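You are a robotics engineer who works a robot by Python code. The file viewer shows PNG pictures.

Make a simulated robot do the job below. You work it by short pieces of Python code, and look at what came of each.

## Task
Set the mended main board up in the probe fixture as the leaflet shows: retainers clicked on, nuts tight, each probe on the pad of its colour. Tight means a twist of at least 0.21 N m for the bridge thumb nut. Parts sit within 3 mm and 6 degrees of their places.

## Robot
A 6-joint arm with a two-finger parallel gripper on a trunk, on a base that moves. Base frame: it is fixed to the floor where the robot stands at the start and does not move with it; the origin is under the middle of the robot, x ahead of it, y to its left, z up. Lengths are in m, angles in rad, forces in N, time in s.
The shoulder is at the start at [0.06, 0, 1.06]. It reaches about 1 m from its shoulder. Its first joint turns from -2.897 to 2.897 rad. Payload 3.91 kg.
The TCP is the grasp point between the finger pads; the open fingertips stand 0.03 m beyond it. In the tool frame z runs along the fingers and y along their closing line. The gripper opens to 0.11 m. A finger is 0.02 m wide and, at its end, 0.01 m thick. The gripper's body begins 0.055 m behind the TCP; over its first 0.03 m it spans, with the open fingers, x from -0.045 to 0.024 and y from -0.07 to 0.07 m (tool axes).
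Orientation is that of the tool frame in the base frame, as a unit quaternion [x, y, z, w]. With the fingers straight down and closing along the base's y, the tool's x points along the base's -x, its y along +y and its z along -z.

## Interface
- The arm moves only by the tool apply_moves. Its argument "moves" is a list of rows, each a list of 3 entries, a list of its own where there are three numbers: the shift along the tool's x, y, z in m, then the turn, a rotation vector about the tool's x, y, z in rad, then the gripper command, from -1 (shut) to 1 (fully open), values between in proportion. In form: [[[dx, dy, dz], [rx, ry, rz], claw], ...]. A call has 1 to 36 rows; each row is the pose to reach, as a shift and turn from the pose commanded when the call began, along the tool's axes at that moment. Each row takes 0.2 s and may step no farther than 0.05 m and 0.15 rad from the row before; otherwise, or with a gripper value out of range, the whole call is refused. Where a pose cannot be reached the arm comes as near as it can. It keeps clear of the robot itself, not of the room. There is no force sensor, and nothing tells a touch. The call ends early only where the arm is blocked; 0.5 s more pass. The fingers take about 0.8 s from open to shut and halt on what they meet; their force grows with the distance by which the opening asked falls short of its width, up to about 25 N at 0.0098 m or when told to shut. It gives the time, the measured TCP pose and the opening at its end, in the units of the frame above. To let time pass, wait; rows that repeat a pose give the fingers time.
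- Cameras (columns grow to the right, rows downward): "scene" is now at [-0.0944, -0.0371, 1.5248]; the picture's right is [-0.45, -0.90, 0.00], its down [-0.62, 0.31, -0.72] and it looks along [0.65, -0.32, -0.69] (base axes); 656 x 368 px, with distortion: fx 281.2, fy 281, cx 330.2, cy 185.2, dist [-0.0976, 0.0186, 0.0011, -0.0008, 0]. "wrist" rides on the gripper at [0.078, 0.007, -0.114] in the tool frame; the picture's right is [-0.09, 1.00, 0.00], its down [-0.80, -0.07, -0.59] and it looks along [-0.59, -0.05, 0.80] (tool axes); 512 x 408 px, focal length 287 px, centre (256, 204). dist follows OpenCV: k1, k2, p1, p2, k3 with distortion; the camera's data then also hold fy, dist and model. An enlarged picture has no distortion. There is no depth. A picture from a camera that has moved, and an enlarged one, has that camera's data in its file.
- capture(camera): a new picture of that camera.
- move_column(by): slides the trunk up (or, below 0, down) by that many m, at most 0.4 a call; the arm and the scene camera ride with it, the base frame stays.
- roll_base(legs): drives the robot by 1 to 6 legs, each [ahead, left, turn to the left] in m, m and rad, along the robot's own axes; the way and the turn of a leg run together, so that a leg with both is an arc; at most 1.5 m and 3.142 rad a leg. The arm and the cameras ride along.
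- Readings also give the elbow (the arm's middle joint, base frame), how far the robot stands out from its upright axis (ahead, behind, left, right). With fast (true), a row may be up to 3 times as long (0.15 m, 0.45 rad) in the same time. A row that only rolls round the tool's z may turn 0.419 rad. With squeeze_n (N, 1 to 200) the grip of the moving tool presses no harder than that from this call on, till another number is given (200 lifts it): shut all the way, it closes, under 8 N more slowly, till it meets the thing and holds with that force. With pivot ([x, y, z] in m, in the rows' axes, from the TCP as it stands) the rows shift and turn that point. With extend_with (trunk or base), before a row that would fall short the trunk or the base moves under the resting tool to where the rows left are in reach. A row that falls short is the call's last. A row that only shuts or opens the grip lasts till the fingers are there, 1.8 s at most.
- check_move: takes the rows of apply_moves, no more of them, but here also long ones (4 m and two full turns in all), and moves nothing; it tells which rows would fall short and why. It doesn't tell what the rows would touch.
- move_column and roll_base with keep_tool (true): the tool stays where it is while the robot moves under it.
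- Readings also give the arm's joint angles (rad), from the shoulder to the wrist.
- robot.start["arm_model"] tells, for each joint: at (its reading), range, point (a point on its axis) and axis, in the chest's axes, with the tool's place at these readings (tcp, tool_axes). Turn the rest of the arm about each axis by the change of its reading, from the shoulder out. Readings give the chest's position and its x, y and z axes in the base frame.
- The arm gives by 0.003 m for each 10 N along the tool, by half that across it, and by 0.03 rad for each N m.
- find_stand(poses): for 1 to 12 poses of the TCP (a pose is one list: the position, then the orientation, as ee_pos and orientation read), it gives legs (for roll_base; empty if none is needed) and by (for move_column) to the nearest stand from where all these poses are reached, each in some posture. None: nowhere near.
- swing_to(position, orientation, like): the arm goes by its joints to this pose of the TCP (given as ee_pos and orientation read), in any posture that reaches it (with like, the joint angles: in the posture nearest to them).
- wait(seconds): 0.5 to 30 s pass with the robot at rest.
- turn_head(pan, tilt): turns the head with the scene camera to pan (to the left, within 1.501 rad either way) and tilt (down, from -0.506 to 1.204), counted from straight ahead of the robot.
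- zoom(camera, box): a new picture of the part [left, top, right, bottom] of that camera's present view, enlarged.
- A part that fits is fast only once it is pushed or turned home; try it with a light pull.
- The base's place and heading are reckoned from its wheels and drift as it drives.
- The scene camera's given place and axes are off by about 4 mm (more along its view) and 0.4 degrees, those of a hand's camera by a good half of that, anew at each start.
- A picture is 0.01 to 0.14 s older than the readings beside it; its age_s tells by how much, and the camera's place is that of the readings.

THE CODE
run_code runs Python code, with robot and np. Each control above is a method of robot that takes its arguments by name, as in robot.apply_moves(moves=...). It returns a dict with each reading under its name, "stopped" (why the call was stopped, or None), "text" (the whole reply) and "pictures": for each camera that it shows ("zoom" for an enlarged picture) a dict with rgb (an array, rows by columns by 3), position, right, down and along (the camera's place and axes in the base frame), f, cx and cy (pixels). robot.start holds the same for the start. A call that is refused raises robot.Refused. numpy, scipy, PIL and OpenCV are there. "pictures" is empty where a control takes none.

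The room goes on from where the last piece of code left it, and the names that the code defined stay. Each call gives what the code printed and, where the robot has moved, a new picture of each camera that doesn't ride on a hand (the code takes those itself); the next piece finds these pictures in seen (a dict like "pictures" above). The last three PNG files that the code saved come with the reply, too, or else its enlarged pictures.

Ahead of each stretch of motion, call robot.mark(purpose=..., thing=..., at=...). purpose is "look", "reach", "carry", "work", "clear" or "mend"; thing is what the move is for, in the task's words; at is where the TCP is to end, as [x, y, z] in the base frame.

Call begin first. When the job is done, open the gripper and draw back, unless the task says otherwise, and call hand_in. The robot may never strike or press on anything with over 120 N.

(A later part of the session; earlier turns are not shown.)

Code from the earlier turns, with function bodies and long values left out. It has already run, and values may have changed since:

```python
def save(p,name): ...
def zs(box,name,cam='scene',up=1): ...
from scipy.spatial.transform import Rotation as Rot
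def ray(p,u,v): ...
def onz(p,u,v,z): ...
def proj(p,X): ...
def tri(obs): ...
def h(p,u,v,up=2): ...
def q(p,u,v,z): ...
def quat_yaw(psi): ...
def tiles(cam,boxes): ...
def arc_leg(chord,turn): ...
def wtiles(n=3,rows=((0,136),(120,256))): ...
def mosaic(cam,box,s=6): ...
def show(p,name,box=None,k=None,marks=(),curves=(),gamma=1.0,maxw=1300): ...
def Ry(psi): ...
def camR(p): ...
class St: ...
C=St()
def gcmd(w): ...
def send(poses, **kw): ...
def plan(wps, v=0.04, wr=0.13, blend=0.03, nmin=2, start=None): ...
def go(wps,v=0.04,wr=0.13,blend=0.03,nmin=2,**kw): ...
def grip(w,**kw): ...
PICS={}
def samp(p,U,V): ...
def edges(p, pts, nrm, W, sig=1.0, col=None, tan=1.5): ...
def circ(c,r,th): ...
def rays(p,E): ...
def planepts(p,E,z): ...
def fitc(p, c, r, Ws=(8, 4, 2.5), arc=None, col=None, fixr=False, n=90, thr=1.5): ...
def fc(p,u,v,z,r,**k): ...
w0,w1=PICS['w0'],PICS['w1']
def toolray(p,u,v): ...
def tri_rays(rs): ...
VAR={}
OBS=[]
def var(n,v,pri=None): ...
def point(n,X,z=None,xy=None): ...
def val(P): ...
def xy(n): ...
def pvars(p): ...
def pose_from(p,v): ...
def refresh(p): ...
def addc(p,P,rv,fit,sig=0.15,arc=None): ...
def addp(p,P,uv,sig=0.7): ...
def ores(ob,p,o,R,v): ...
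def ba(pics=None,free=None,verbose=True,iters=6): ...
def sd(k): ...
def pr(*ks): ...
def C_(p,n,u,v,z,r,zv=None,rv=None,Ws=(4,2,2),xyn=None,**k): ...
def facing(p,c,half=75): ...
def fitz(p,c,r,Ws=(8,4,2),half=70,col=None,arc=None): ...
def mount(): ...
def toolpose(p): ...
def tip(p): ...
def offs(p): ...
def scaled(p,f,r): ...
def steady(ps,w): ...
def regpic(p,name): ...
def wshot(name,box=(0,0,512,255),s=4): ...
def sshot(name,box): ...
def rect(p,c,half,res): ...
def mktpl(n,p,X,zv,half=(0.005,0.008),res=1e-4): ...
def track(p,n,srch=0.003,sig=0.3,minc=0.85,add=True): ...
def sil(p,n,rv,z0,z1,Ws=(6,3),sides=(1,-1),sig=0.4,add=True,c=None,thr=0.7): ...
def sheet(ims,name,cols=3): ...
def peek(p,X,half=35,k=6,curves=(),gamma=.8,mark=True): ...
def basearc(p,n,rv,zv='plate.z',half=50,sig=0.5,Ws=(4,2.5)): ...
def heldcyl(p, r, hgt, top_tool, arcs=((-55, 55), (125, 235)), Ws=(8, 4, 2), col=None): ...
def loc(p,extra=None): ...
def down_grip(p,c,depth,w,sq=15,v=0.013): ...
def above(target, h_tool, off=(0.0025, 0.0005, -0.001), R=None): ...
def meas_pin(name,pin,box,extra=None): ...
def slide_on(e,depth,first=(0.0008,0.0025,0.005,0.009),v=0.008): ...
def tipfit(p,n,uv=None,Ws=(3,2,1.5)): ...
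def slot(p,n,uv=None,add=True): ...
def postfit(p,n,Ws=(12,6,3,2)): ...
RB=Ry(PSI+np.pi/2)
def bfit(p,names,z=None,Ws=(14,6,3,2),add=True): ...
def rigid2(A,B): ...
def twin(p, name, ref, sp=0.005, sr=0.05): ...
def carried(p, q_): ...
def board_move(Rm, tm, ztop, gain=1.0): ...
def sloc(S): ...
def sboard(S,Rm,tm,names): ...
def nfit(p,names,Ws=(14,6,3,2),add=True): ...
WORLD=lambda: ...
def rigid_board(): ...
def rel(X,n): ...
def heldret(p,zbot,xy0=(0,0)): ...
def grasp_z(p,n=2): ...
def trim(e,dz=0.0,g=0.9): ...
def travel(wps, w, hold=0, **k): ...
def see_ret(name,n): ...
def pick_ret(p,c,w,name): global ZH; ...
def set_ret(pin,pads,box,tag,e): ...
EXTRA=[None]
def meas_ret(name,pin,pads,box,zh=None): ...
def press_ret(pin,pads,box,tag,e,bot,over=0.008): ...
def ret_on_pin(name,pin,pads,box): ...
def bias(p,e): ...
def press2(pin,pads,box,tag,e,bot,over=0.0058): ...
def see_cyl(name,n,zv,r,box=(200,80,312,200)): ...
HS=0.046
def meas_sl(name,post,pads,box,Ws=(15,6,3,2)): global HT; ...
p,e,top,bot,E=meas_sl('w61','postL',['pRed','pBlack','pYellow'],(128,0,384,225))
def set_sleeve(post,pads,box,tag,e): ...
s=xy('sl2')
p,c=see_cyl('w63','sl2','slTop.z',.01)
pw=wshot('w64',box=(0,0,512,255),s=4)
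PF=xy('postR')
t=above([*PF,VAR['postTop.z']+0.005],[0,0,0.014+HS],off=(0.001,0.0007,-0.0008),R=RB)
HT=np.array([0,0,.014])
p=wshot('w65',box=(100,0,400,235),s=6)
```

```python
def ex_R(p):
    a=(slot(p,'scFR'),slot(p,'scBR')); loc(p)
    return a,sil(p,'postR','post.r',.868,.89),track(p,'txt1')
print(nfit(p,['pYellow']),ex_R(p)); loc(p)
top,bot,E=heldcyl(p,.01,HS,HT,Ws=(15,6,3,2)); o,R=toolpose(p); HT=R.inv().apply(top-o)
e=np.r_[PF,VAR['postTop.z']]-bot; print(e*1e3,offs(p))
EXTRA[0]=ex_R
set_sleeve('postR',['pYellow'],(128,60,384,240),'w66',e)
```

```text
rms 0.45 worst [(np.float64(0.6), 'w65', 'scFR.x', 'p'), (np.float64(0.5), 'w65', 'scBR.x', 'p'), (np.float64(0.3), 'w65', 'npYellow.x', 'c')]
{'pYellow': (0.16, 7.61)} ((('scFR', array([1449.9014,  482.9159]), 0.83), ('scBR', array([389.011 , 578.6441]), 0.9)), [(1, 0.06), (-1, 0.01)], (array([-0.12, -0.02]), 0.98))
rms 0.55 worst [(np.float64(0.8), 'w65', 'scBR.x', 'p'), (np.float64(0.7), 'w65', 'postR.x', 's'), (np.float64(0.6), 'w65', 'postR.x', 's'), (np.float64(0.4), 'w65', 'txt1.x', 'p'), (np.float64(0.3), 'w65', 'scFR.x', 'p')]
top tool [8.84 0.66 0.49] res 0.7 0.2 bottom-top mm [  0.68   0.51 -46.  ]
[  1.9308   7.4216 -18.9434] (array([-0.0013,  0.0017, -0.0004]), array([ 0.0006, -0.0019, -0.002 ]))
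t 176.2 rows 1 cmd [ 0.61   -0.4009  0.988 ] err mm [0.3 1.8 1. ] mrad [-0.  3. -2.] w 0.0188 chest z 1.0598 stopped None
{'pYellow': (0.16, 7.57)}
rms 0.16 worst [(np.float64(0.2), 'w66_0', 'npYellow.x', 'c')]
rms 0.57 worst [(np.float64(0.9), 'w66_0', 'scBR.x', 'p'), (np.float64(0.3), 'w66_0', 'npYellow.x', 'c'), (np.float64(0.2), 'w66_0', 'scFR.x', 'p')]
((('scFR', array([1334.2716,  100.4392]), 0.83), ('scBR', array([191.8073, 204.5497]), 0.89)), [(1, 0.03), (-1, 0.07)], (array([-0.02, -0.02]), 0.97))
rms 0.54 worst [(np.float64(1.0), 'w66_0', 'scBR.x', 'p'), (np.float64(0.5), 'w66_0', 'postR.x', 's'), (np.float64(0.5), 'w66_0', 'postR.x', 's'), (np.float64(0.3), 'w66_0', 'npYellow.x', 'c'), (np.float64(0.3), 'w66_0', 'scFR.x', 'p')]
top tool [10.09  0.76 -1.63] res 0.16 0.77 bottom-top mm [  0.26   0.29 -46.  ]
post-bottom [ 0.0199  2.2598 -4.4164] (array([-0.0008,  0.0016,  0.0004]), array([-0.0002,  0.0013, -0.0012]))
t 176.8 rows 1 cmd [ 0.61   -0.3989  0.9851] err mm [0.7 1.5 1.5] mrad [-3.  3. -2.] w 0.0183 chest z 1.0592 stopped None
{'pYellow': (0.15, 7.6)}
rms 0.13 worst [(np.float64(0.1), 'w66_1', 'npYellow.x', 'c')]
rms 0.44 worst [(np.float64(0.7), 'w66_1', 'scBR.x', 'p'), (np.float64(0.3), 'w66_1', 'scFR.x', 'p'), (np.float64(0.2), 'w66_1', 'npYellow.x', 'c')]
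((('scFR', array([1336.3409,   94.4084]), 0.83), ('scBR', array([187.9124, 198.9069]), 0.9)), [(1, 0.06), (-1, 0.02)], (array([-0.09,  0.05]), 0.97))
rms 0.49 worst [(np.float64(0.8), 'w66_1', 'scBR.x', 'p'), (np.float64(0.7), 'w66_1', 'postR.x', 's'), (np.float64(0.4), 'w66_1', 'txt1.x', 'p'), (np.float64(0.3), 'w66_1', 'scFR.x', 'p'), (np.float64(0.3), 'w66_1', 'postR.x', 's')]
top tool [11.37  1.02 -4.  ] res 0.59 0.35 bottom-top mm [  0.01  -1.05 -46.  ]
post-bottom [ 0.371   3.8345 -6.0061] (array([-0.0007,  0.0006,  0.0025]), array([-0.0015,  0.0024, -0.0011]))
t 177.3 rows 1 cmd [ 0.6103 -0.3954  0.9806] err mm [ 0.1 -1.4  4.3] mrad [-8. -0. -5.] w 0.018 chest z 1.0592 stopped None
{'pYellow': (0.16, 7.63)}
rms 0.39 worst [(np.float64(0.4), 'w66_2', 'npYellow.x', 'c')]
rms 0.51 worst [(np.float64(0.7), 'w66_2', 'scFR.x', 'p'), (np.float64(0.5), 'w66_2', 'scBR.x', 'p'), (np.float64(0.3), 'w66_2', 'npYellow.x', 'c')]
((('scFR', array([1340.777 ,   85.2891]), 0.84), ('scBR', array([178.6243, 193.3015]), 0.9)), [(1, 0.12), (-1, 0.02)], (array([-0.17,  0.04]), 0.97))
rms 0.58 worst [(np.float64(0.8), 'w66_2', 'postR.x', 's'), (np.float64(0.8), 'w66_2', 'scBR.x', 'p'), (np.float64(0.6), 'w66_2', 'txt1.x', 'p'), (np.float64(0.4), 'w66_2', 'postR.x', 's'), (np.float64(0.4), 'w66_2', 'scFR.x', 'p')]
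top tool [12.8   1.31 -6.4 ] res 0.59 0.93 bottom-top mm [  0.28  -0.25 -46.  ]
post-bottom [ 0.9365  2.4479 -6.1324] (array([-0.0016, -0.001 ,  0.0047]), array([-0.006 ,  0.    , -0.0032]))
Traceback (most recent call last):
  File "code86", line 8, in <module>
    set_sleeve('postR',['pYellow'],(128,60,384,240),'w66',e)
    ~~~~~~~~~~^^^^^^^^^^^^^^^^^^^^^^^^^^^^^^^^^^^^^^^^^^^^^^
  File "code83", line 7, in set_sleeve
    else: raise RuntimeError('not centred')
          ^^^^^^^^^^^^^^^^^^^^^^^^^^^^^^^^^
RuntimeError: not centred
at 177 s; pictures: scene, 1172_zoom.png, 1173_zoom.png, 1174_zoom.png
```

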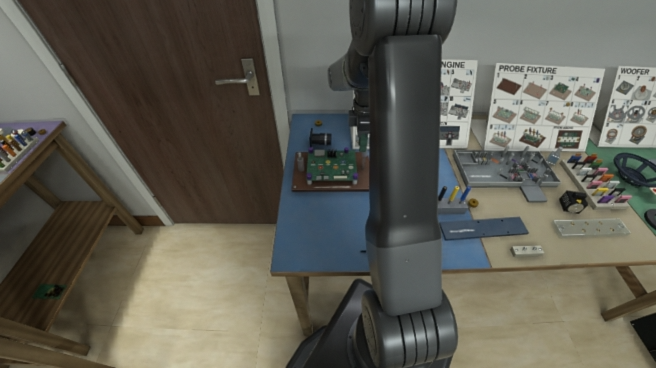

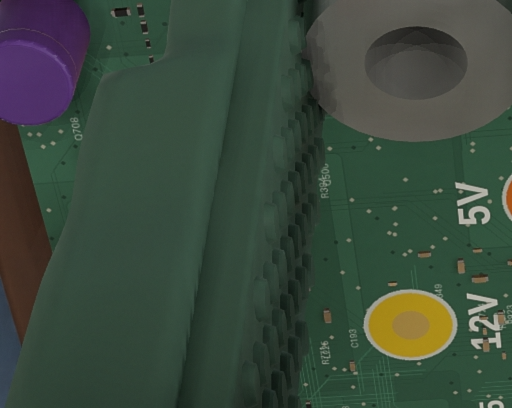

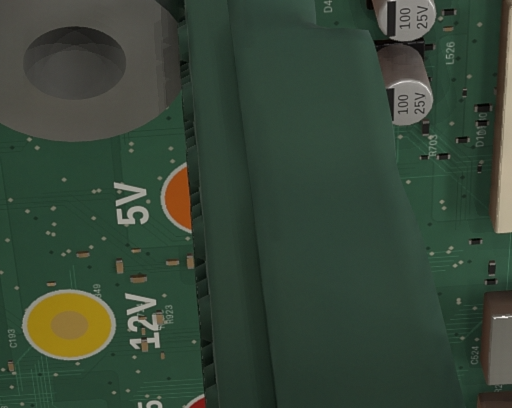

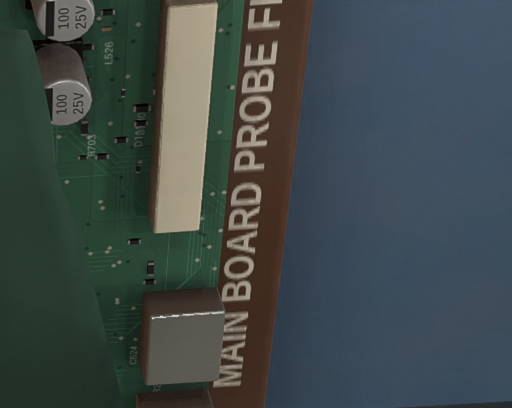

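```python
ims=[show(PICS[n],None,b,k=1.2,gamma=.7) for n,b in [('w65',[720,560,1140,1260]),('w66_0',[552,200,972,900]),('w66_2',[552,200,972,900])]]
sheet(ims,'a.png')
S=sshot('s12',[335,125,385,195]); show(S,'b.png',gamma=.7)
for n in ('w65','w66_0','w66_1','w66_2'): print(n,(tip(PICS[n])-np.r_[PF,VAR['postTop.z']])*1e3)
```

```text
w65 [-2.2962  0.9508 35.4358]
w66_0 [-0.0271  7.5594 18.7813]
w66_1 [ 0.036   8.578  17.9844]
w66_2 [-0.4733 10.4256 15.6521]
at 177 s; pictures: a.png, b.png
```

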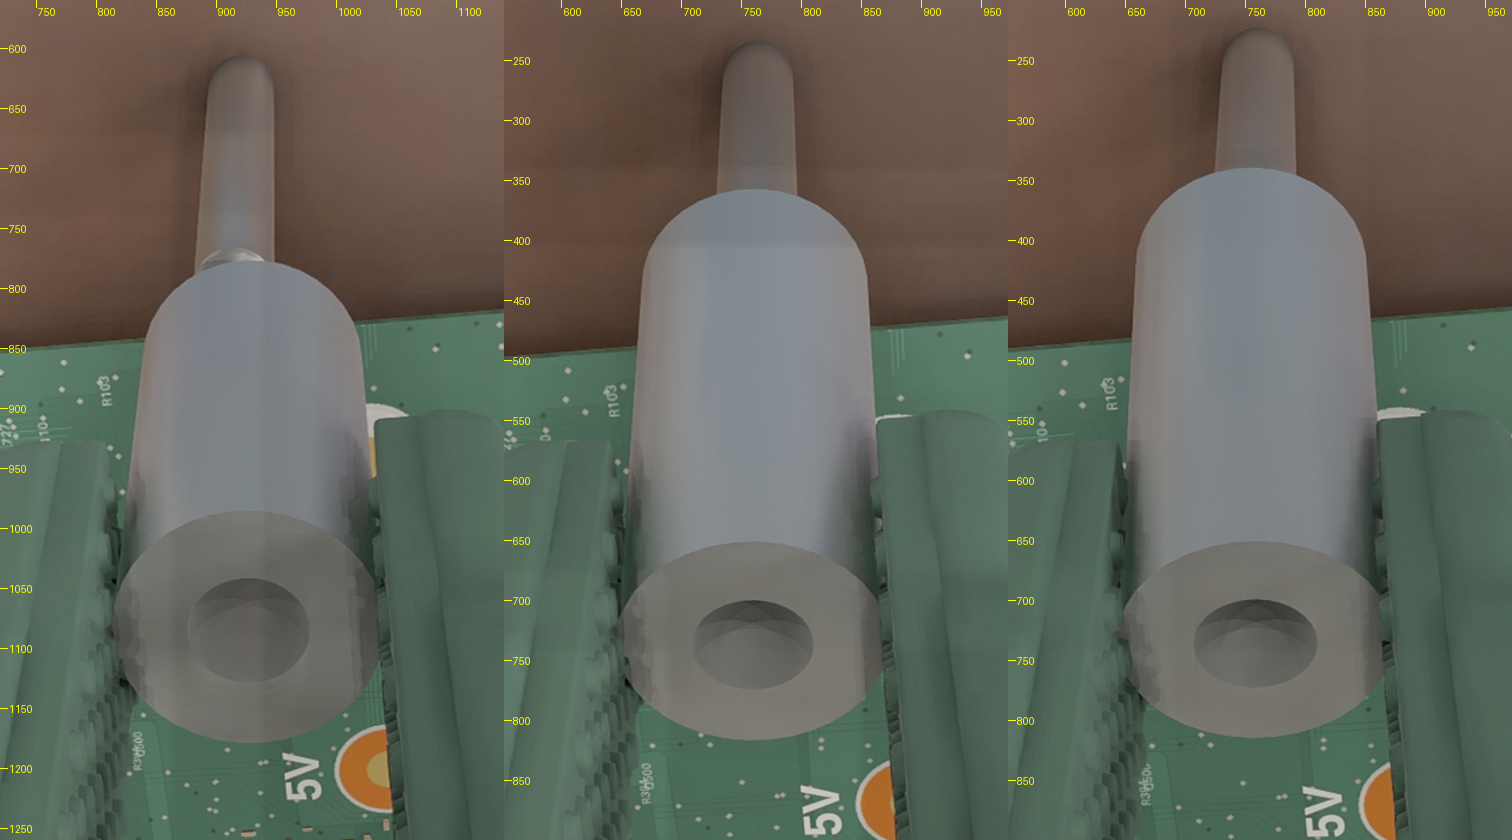

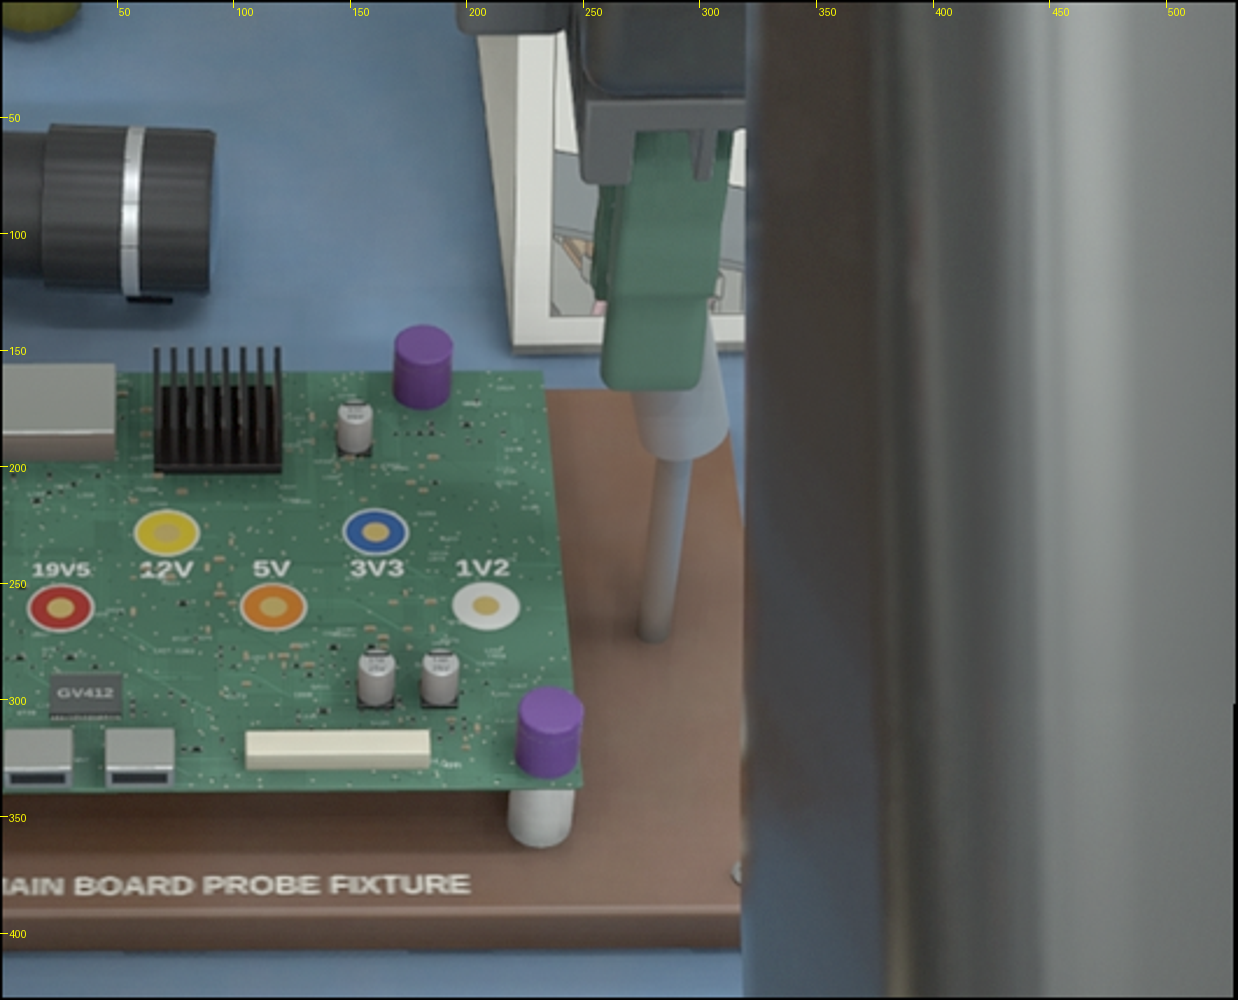

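```python
robot.mark(purpose='mend',thing='sleeve on right post',at=[float(PF[0]),float(PF[1]),0.985])
g0=C.p.copy(); g1=np.array([0.6103,-0.4060,0.9855])
send([(g0+(g1-g0)*[a_,a_,b_],RB,0) for a_,b_ in ((.2,.6),(.45,1),(.7,1),(.9,1),(1,1))],squeeze_n=8)
p=wshot('w67',box=(128,60,384,240),s=6); nfit(p,['pYellow']); ex_R(p); loc(p)
print((tip(p)-np.r_[PF,VAR['postTop.z']])*1e3,offs(p))
S=sshot('s13',[335,125,385,195])
sheet([show(p,None,[552,200,972,900],k=1.2,gamma=.7),show(S,None,[200,40,380,320],k=3,gamma=.7)],'a.png')
```

```text
t 178.7 rows 5 cmd [ 0.6103 -0.406   0.9855] err mm [-0.3 -0.4  0. ] mrad [ 6.  6. -3.] w 0.0183 chest z 1.0599 stopped None
rms 0.47 worst [(np.float64(0.6), 'w67', 'scBR.x', 'p'), (np.float64(0.4), 'w67', 'npYellow.x', 'c'), (np.float64(0.3), 'w67', 'scFR.x', 'p')]
rms 0.54 worst [(np.float64(0.9), 'w67', 'scBR.x', 'p'), (np.float64(0.7), 'w67', 'postR.x', 's'), (np.float64(0.4), 'w67', 'npYellow.x', 'c'), (np.float64(0.4), 'w67', 'postR.x', 's'), (np.float64(0.3), 'w67', 'scFR.x', 'p')]
[ 0.3322  2.0595 15.4602] (array([-0.0007,  0.0012, -0.0004]), array([ 0.0067,  0.0043, -0.0039]))
at 179 s; pictures: scene, a.png
```

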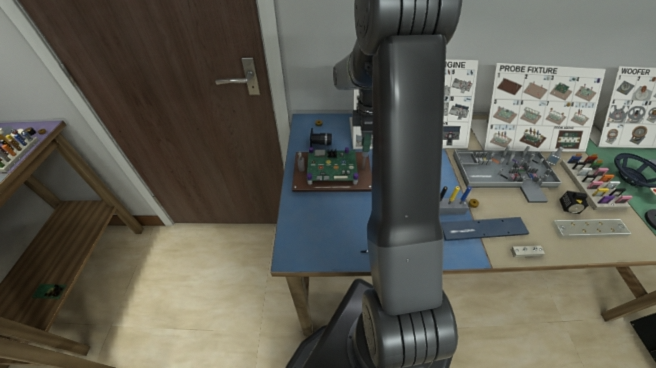

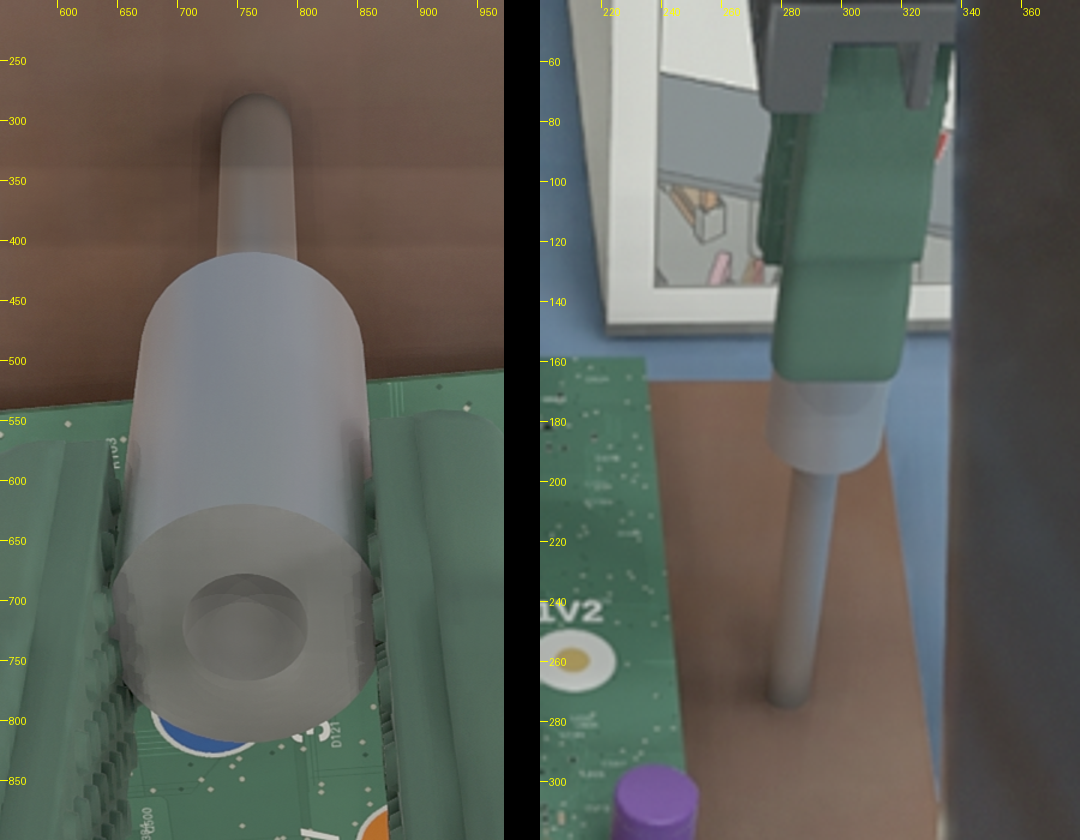

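```python
_heldcyl=heldcyl
def heldcyl(p,r,hgt,top_tool,tol=0.003,**k):
    top,bot,E=_heldcyl(p,r,hgt,top_tool,**k); o,R=toolpose(p); d=R.inv().apply(top-o)-top_tool
    if np.abs(d).max()>tol or np.linalg.norm((top-bot)[:2])>0.03*hgt+0.0003:
        show(p,'a.png',curves=E); raise RuntimeError('implausible fit')
    return top,bot,E
def trim(e,dz=0.0,g=0.9):
    assert np.linalg.norm(e[:2])<0.0045 and -0.006<dz<=0, 'trim too large'
    return send([(C.p+[e[0]*g,e[1]*g,dz],C.R,0)])
top,bot,E=heldcyl(p,.01,HS,np.array([0.0022,0,.014]),Ws=(8,4,2)); e=np.r_[PF,VAR['postTop.z']]-bot; print(e*1e3)
robot.mark(purpose='carry',thing='sleeve down the right post',at=[float(PF[0]),float(PF[1]),0.924])
go([(C.p+[e[0]*.5,e[1]*.5,-(bot[2]-VAR['plate.z']-0.0005)],C.R,0)],v=0.014,squeeze_n=14)
p=wshot('w68',box=(170,60,340,235),s=4); show(p,'a.png',k=1.3)
```

```text
top tool [ 3.21 -0.24 11.99] res 0.21 0.11 bottom-top mm [ -0.36   0.56 -46.  ]
[-0.4323  0.7072 12.556 ]
t 180.4 rows 6 cmd [ 0.6101 -0.4056  0.9228] err mm [0.  1.9 0.3] mrad [-0.  8. -2.] w 0.018 chest z 1.0602 stopped None
at 180 s; pictures: scene, a.png
```

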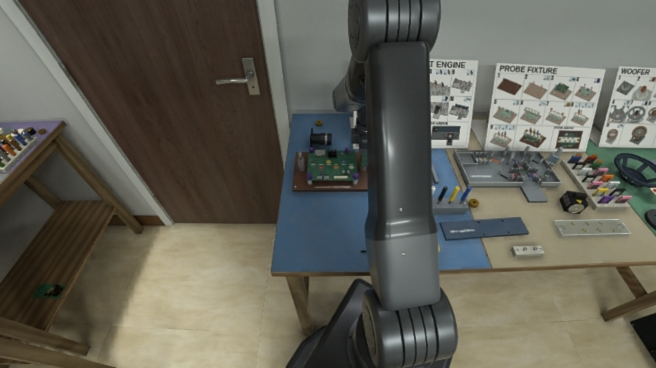

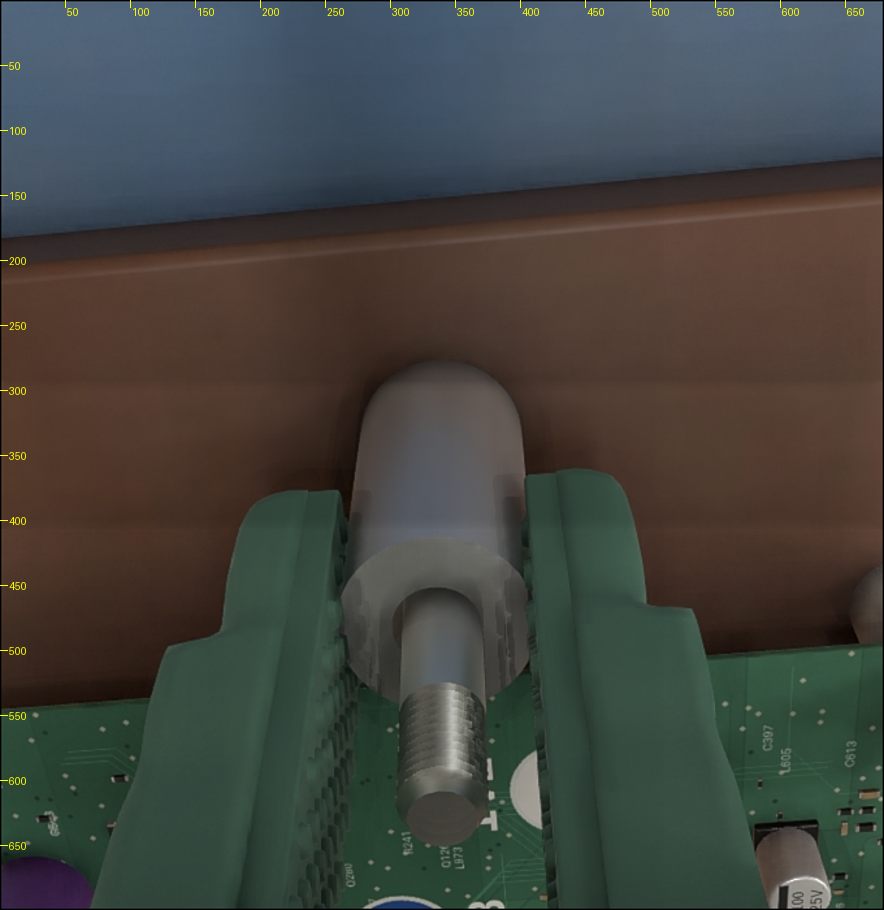

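```python
robot.mark(purpose='clear',thing='sleeve',at=[float(PF[0]),float(PF[1]),1.0])
grip(0.068)
GN=['gWhite','gBlue','gOrange','gYellow','gRed','gBlack']
cb=np.mean([xy(n) for n in GN],0); print(cb)
robot.mark(purpose='reach',thing='bridge',at=[float(cb[0]),float(cb[1]),0.883])
travel([(C.p+[0,0,0.085],RB),([cb[0],cb[1],1.005],RB),([cb[0],cb[1],0.965],RB)],0.068,v=0.047,blend=0.03)
print(C.last['joint angles'])
p=wshot('w69',box=(0,0,512,255),s=5); show(p,'a.png',marks=[proj(p,[*xy(n),VAR['br0.z']]) for n in GN])
```

```text
t 181.5 rows 1 cmd [ 0.6101 -0.4056  0.9228] err mm [ 1.9  0.7 -0.3] mrad [-6. -3. -5.] w 0.0679 chest z 1.059 stopped None
[ 0.4037 -1.0821]
t 186.4 rows 19 cmd [ 0.4037 -1.0821  0.965 ] err mm [0.4 1.2 1.5] mrad [-3. -3. -5.] w 0.0679 chest z 1.0602 stopped None
[0.515, 1.129, 0.0, 0.627, 0.002, 1.381, -2.637]
at 186 s; pictures: scene, a.png
```

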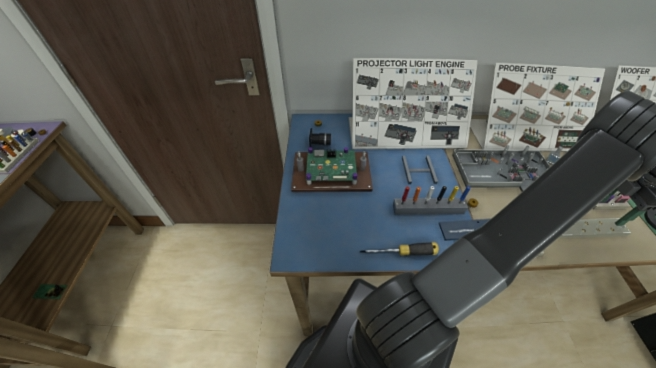

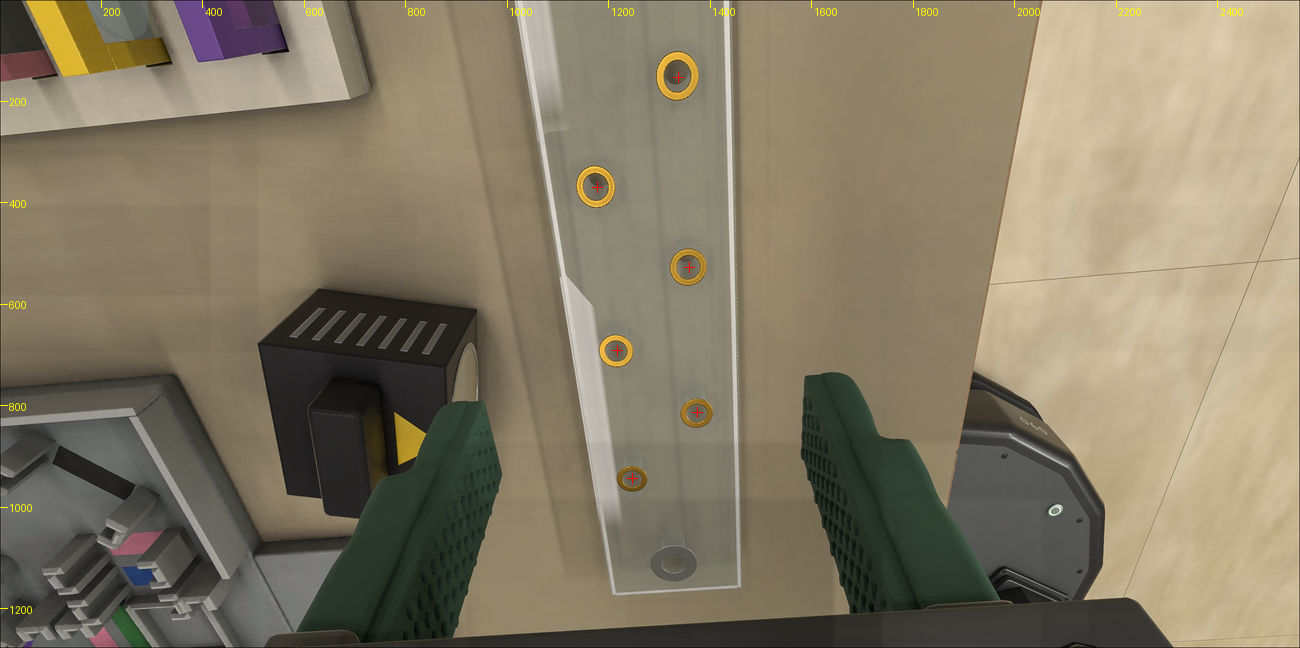

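```python
w69=p; w55=PICS['w55']; w64=PICS['w64']
zg=VAR['br0.z']
def gfit(p,names,Ws=(10,5,2.5),add=True,pre=''):
    out={}
    for n in names:
        X=[*xy(pre+n),VAR['br1.z' if pre else 'br0.z']]; u,v=proj(p,X); H,W=p['rgb'].shape[:2]; m=.006*p['f']/np.linalg.norm(X-p['position'])
        if not(m<u<W-m and m<v<H-m): continue
        f=fitc(p,X,.0052,Ws=Ws,col=(-.5,-.2,1)); out[n]=(round(f['res'],2),round(float(f['r'])*1e3,2))
        if add and f['res']<.45 and abs(f['r']-.0052)<2e-4: addc(p,point(pre+n,[0,0,0],'br1.z' if pre else 'br0.z'),'bush.r',f,sig=0.35)
    return out
print(gfit(p,GN),gfit(w55,['gWhite','gBlue']))
for pp,n,uv in [(p,'hL',(1327,1111)),(w64,'hL',(674,156)),(w55,'hR',(434,296)),(w0,'hL',(288,571)),(w0,'hR',(30,821))]:
    f=fc(pp,*uv,zg,.0095,Ws=(10,5,2.5)); fi=fitc(pp,f['c'],.0052,Ws=(6,3,2)); print(pp['name'],n,f['r'],round(f['res'],2),fi['r'],round(fi['res'],2))
    if f['res']<.5: addc(pp,point(n,f['c'],'br0.z'),'washer.r',f,sig=0.4)
OBS[:]=[o for o in OBS if not (o['pic']=='s1' and o['v'][0][0]=='g')]
ba(pics=WORLD(),iters=4); pr('br0.z','bush.r','washer.r','spTop.z','board.z','plate.z','postTop.z'); zg=VAR['br0.z']; TZ=VAR['spTop.z']-.02
G=np.array([xy(n) for n in GN]); PADS=np.array([xy('np'+n[1:]) for n in GN]); HL=np.array([xy('hL'),xy('hR')]); PO=np.array([xy('postL'),xy('postR')])
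thg,Rg,tg,res=rigid2(HL,PO); print(thg,res,'\nbush - pad',(G@Rg.T+tg-PADS)*1e3)
fi=fitc(p,[*xy('gWhite'),zg],.0033,Ws=(4,2)); print('bush bore r',fi['r'])
print('lamp',onz(p,938,610,TZ+.045),onz(p,880,722,TZ+.045),[onz(p,938,610,z) for z in (TZ,)],'edges',onz(p,1437,100,zg),onz(p,1028,100,zg),onz(p,1457,1155,zg),onz(p,1208,1171,zg))
peek(p,[*xy('gWhite'),zg],90,5).save('a.png')
```

```text
{'gWhite': (0.04, 5.36), 'gBlue': (0.04, 5.37), 'gOrange': (0.04, 5.37), 'gYellow': (0.07, 5.38), 'gRed': (0.11, 5.38), 'gBlack': (0.11, 5.39)} {'gWhite': (0.13, 5.39), 'gBlue': (0.17, 5.41)}
w69 hL 0.008829187373526405 0.23 0.004903934267849334 0.18
w64 hL 0.008703885072838922 0.09 0.004742966216828874 0.11
w55 hR 0.008814893333148386 0.18 0.004778256237995813 0.21
w0 hL 0.00920369356770416 0.1 0.0045288060473894914 0.09
w0 hR 0.010459573554278019 0.38 0.006811162725740777 0.3
rms 0.77 worst [(np.float64(9.0), 'w0', 'hR.x', 'c'), (np.float64(3.2), 'w15', 'postL.x', 'c'), (np.float64(3.0), 'w1', 'pBlue.x', 'c'), (np.float64(2.8), 'w0', 'pBlue.x', 'c'), (np.float64(2.7), 'w1', 'prYellow.x', 'c')]
br0.z=865.57(0.56)  bush.r=5.32(0.01)  washer.r=8.84(0.02)  spTop.z=869.74(0.45)  board.z=885.51(0.44)  plate.z=863.89(0.44)  postTop.z=939.88(0.44)
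-0.0002794193580460874 [[-0.0149  0.325 ]
 [ 0.0149 -0.325 ]] 
bush - pad [[ 0.7072 -0.4932]
 [ 0.6412 -0.4457]
 [ 0.7041 -0.5002]
 [ 0.6271 -0.4641]
 [ 0.669  -0.4415]
 [ 0.6264 -0.5573]]
bush bore r 0.003569610533907023
lamp [ 0.4491 -1.0951  0.8947] [ 0.4601 -1.0795  0.8947] [array([ 0.4611, -1.0787,  0.8497])] edges [ 0.3819 -1.1474  0.8656] [ 0.4334 -1.1496  0.8656] [ 0.374  -0.9697  0.8656] [ 0.4239 -0.9672  0.8656]
at 186 s; pictures: a.png
```

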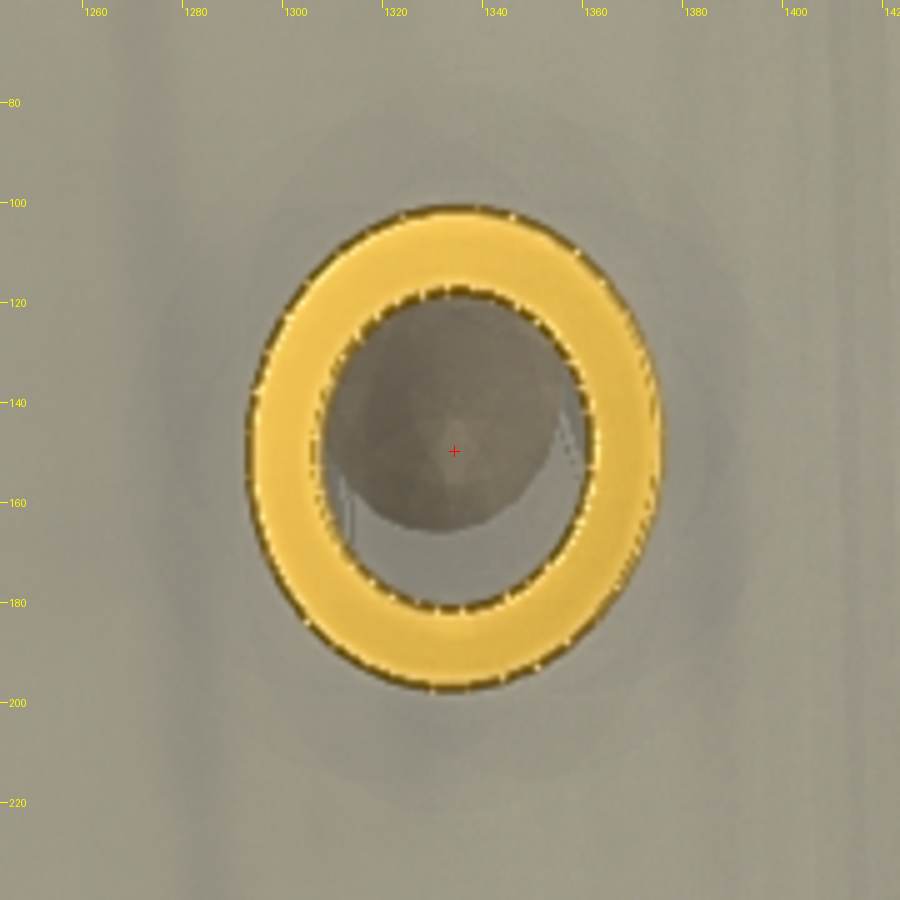

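```python
OBS[:]=[o for o in OBS if not (o['pic']=='w0' and o['v'][0]=='hR.x')]
ba(pics=WORLD(),iters=3); zg=VAR['br0.z']
G=np.array([xy(n) for n in GN]); HL=np.array([xy('hL'),xy('hR')]); PO=np.array([xy('postL'),xy('postR')]); print(np.linalg.norm(HL[0]-HL[1]),np.linalg.norm(PO[0]-PO[1]),HL.mean(0),G.mean(0))
cb=G.mean(0); yawb=np.arctan2(*(HL[0]-HL[1])[::-1]); print(yawb-np.pi/2,offs(p))
RBb=Ry(yawb+0.002)
d=np.r_[cb,TZ+0.0035]-tip(p)
send(steady(plan([(C.p+d,RBb,0.068)],v=0.02),0.068))
p=wshot('w70',box=(170,0,340,240),s=5); w70=p; print(gfit(p,GN,Ws=(16,8,3,2))); loc(p); print((tip(p)-np.r_[cb,TZ])*1e3,offs(p)); show(p,'a.png',k=.8)
```

```text
rms 0.63 worst [(np.float64(3.0), 'w1', 'pBlue.x', 'c'), (np.float64(2.8), 'w0', 'pBlue.x', 'c'), (np.float64(2.7), 'w1', 'prYellow.x', 'c'), (np.float64(2.6), 'w15', 'postL.x', 'c'), (np.float64(2.6), 's0', 'pRed.x', 'c')]
0.20019745342518866 0.19991858173877208 [ 0.4039 -1.082 ] [ 0.4039 -1.0821]
0.04557164228293975 (array([0.0007, 0.0007, 0.0014]), array([ 0.0002, -0.0041, -0.0034]))
t 188.0 rows 6 cmd [ 0.4032 -1.0828  0.8818] err mm [ 1.2  2.6 -0.2] mrad [ 1. -1. -2.] w 0.0679 chest z 1.0602 stopped None
{'gWhite': (0.09, 5.39), 'gBlue': (0.09, 5.39), 'gOrange': (0.09, 5.41), 'gYellow': (0.13, 5.42), 'gRed': (0.15, 5.43)}
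rms 0.86 worst [(np.float64(0.9), 'w70', 'gWhite.x', 'c'), (np.float64(0.9), 'w70', 'gBlue.x', 'c')]
[-0.9352  1.2913  1.2939] (array([-0.0002,  0.002 , -0.0008]), array([ 0.0006, -0.0028, -0.0029]))
at 188 s; pictures: scene, a.png
```

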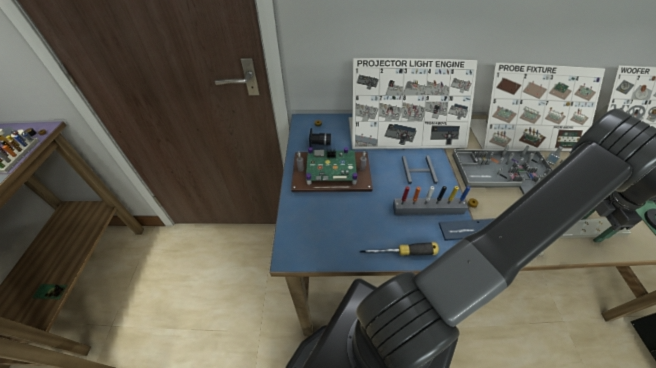

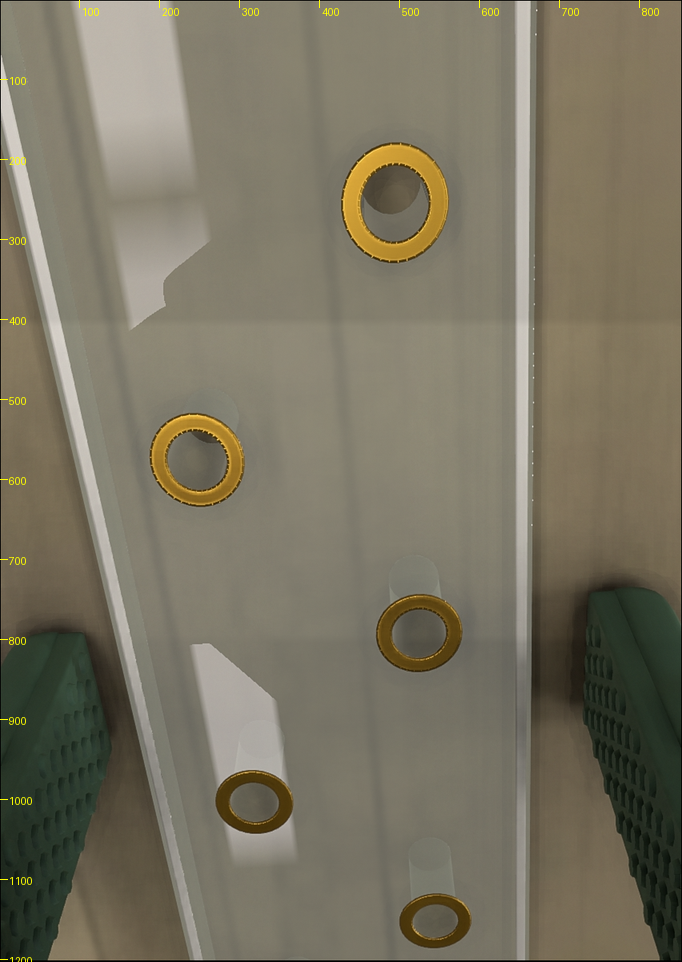

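```python
def gfit(p,names,Ws=(10,5,2.5),add=True,pre=''):
    out={}
    for n in names:
        X=[*xy(pre+n),VAR['br1.z' if pre else 'br0.z']]; u,v=proj(p,X); H,W=p['rgb'].shape[:2]; m=.006*p['f']/np.linalg.norm(X-p['position'])
        if not(m<u<W-m and m<v<H-m): continue
        f=fitc(p,X,.0054,Ws=Ws,col=(-.5,-.2,1)); out[n]=(round(f['res'],2),round(float(f['r'])*1e3,2))
        if add and f['res']<.45 and abs(f['r']-.0054)<2e-4: addc(p,point(pre+n,[0,0,0],'br1.z' if pre else 'br0.z'),'bush.r',f,sig=0.35)
    return out
OBS[:]=[o for o in OBS if not (o['pic'] in('w70','w0') and o['v'][0][0]=='g')]
gfit(w70,GN,Ws=(4,2)); gfit(w55,['gBlue'],Ws=(4,2)); ba(pics=WORLD(),iters=3); zg=VAR['br0.z']; TZ=VAR['spTop.z']-.02; pr('br0.z','bush.r')
G=np.array([xy(n) for n in GN]); HL=np.array([xy('hL'),xy('hR')]); PO=np.array([xy('postL'),xy('postR')]); thg,Rg,tg,res=rigid2(HL,PO); HBR=0.016
send([(C.p+[0.0008,0,0.0005],RBb,0.0)],squeeze_n=25)
cp=PO.mean(0)
robot.mark(purpose='carry',thing='bridge onto the posts',at=[float(cp[0]),float(cp[1]),0.942])
t=np.r_[cp+(C.p[:2]-G.mean(0)),VAR['postTop.z']+0.006+(C.p[2]-TZ)]
Rt=Rot.from_euler('z',thg)*RBb
go([(C.p+[0,0,0.135],RBb,0),([t[0],t[1],1.015],Rt,0),(t,Rt,0)],v=0.04,blend=0.03)
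p=wshot('w71',box=(60,0,460,240),s=5); w71=p
qb=twin(p,'w71b',w70); print(gfit(qb,GN,Ws=(22,10,4,2))); loc(qb)
show(p,'a.png',marks=[proj(p,[*xy('np'+n[1:]),VAR['board.z']]) for n in GN])
S=sshot('s14',[285,125,365,195]); show(S,'b.png',gamma=.8)
```

```text
rms 0.62 worst [(np.float64(3.0), 'w1', 'pBlue.x', 'c'), (np.float64(2.8), 'w0', 'pBlue.x', 'c'), (np.float64(2.7), 'w1', 'prYellow.x', 'c'), (np.float64(2.7), 'w15', 'postL.x', 'c'), (np.float64(2.6), 's0', 'pRed.x', 'c')]
br0.z=865.85(0.54)  bush.r=5.39(0.01)
t 189.3 rows 1 cmd [ 0.404  -1.0828  0.8823] err mm [0.1 1.  0.5] mrad [3. 0. 5.] w 0.0518 chest z 1.0602 stopped None
t 195.7 rows 26 cmd [ 0.6047 -0.3078  0.9785] err mm [ 0.9 -0.6 -0.6] mrad [3. 3. 5.] w 0.0518 chest z 1.06 stopped None
{'gWhite': (0.07, 5.3), 'gBlue': (0.08, 5.32), 'gOrange': (0.12, 5.33), 'gYellow': (0.15, 5.33), 'gRed': (0.15, 5.32)}
rms 0.37 worst [(np.float64(0.5), 'w71b', 'gWhite.x', 'c'), (np.float64(0.4), 'w71b', 'gRed.x', 'c'), (np.float64(0.4), 'w71b', 'gOrange.x', 'c'), (np.float64(0.4), 'w71b', 'gYellow.x', 'c'), (np.float64(0.1), 'w71b', 'gBlue.x', 'c')]
at 196 s; pictures: scene, a.png, b.png
```

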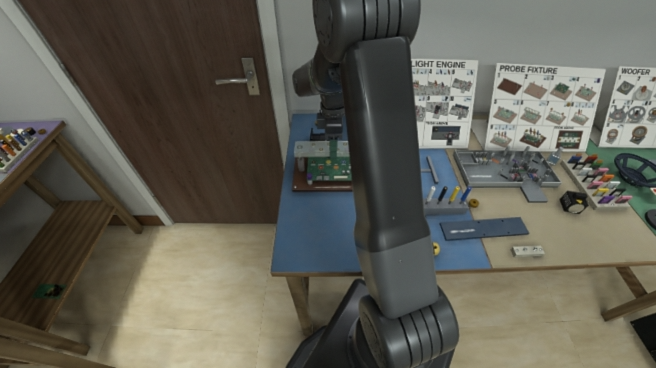

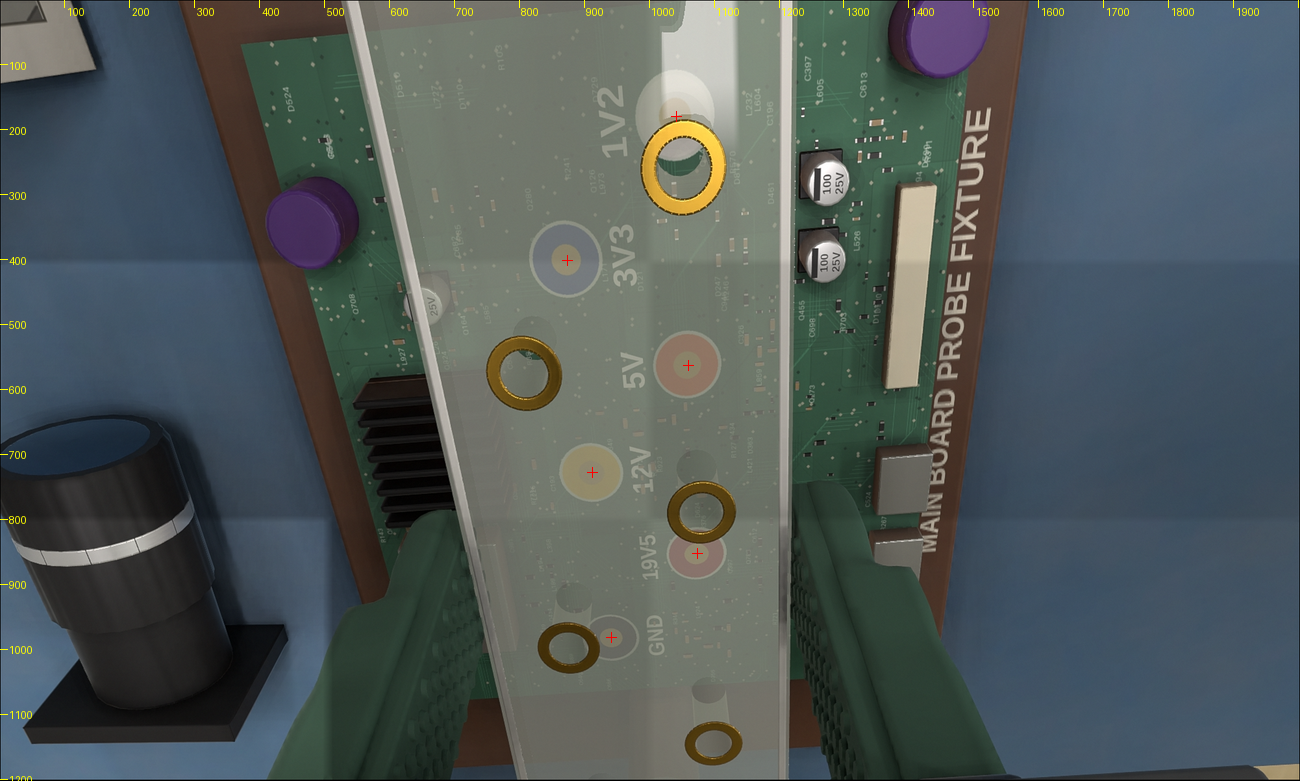

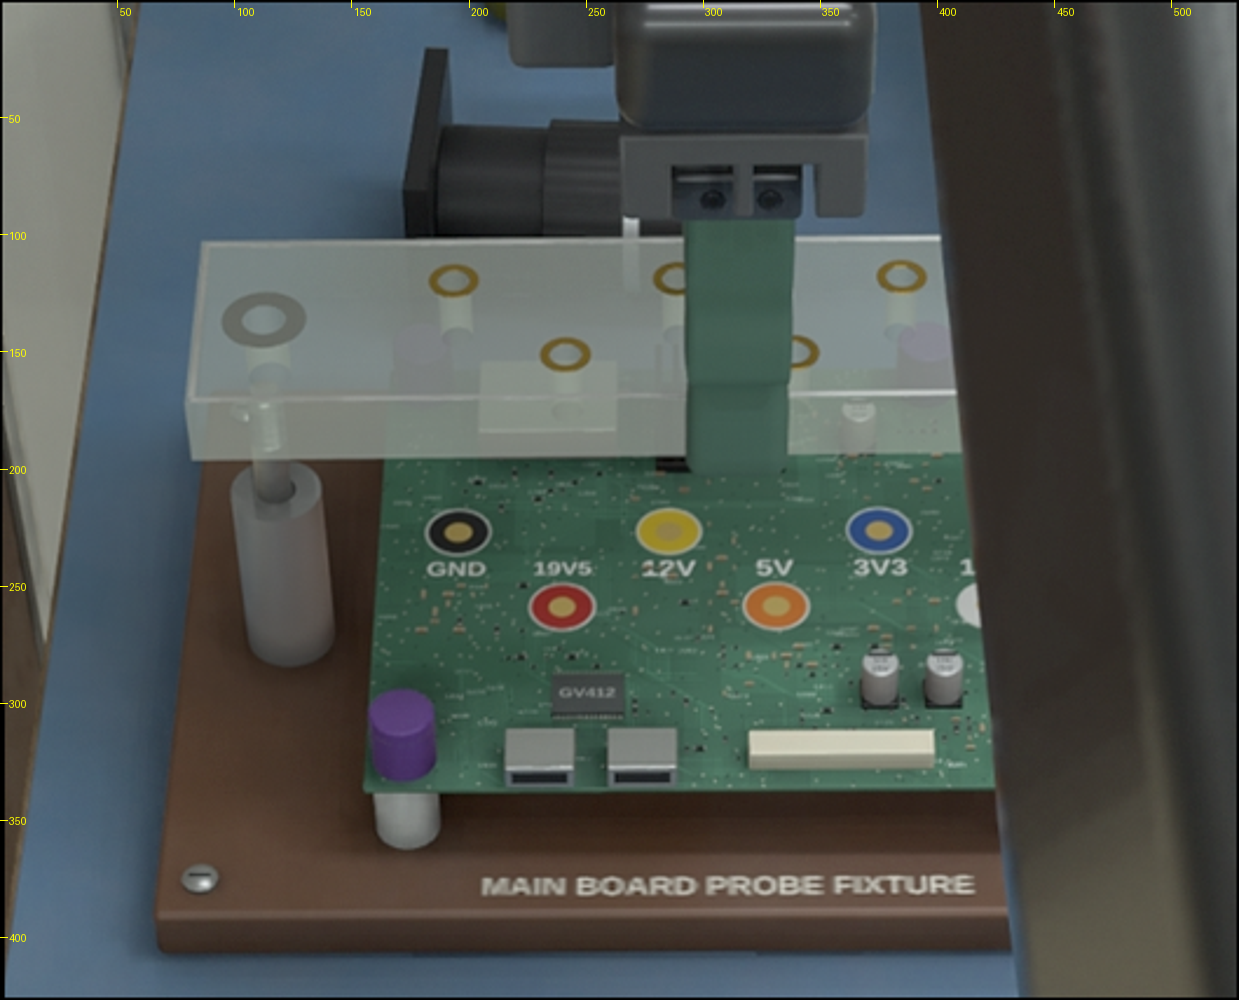

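```python
def bridge_err(p,qb):
    print(nfit(p,['pBlue','pOrange','pYellow'],Ws=(12,6,3,2))); loc(p); print([track(p,'txt%d'%i) for i in range(3)]); loc(p)
    Rm,tm=carried(p,qb); e=np.c_[PO,[VAR['postTop.z']]*2]-(np.c_[HL,[zg-HBR]*2]@Rm.T+tm)
    rv=(Rot.from_euler('z',thg)*Rot.from_matrix(Rm).inv()).as_rotvec()
    print('post-hole mm',np.round(e*1e3,2),'turn needed mrad',np.round(rv*1e3,1),offs(p)); return e,rv,Rm,tm
e,rv,Rm,tm=bridge_err(p,qb)
sloc(S)
for n,r_ in [('hL',.0088),('gBlack',.0054),('gRed',.0054),('gBlue',.0054)]:
    X=Rm@np.r_[xy(n),zg]+tm; f=fitc(S,X,r_,Ws=(3,2),col=(1,1,1)); print(n,(f['c']-X)*1e3,f['res'])
```

```text
{'pBlue': (0.19, 7.57), 'pOrange': (0.06, 7.54), 'pYellow': (0.19, 7.56)}
rms 0.44 worst [(np.float64(0.7), 'w71', 'npOrange.x', 'c'), (np.float64(0.3), 'w71', 'npYellow.x', 'c'), (np.float64(0.1), 'w71', 'npBlue.x', 'c')]
[(array([-0.12, -0.01]), 0.98), (array([-0.1, -0. ]), 0.98), (array([-0.07,  0.02]), 0.98)]
rms 0.4 worst [(np.float64(0.8), 'w71', 'npOrange.x', 'c'), (np.float64(0.4), 'w71', 'txt0.x', 'p'), (np.float64(0.3), 'w71', 'npYellow.x', 'c'), (np.float64(0.2), 'w71', 'txt2.x', 'p'), (np.float64(0.2), 'w71', 'npBlue.x', 'c')]
post-hole mm [[ 0.74  0.89 -4.01]
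 [-0.54  1.88 -4.01]] turn needed mrad [-0.1  0.7 -6.1] (array([-0.0003, -0.0003, -0.0012]), array([ 0.0013, -0.0017,  0.004 ]))
[(array([0.18, 0.01]), 0.97), (array([0.19, 0.01]), 0.97), (array([0.18, 0.05]), 0.98), (array([0.16, 0.06]), 0.96), (array([0.21, 0.08]), 0.97)]
rms 0.11 worst [(np.float64(0.1), 's14', 'txt4.x', 'p'), (np.float64(0.1), 's14', 'txt0.x', 'p'), (np.float64(0.1), 's14', 'txt3.x', 'p'), (np.float64(0.1), 's14', 'txt1.x', 'p'), (np.float64(0.1), 's14', 'txt2.x', 'p')]
hL [ 0.1505 -0.9239  0.    ] 0.06325842129955764
gBlack [ 0.1892 -0.4818  0.    ] 0.11459667841155857
gRed [ 0.4393 -0.4638  0.    ] 0.08852458399289417
gBlue [ 0.3163 -0.0308  0.    ] 0.11740417292987954
at 196 s; pictures: none, as the robot has not moved
```

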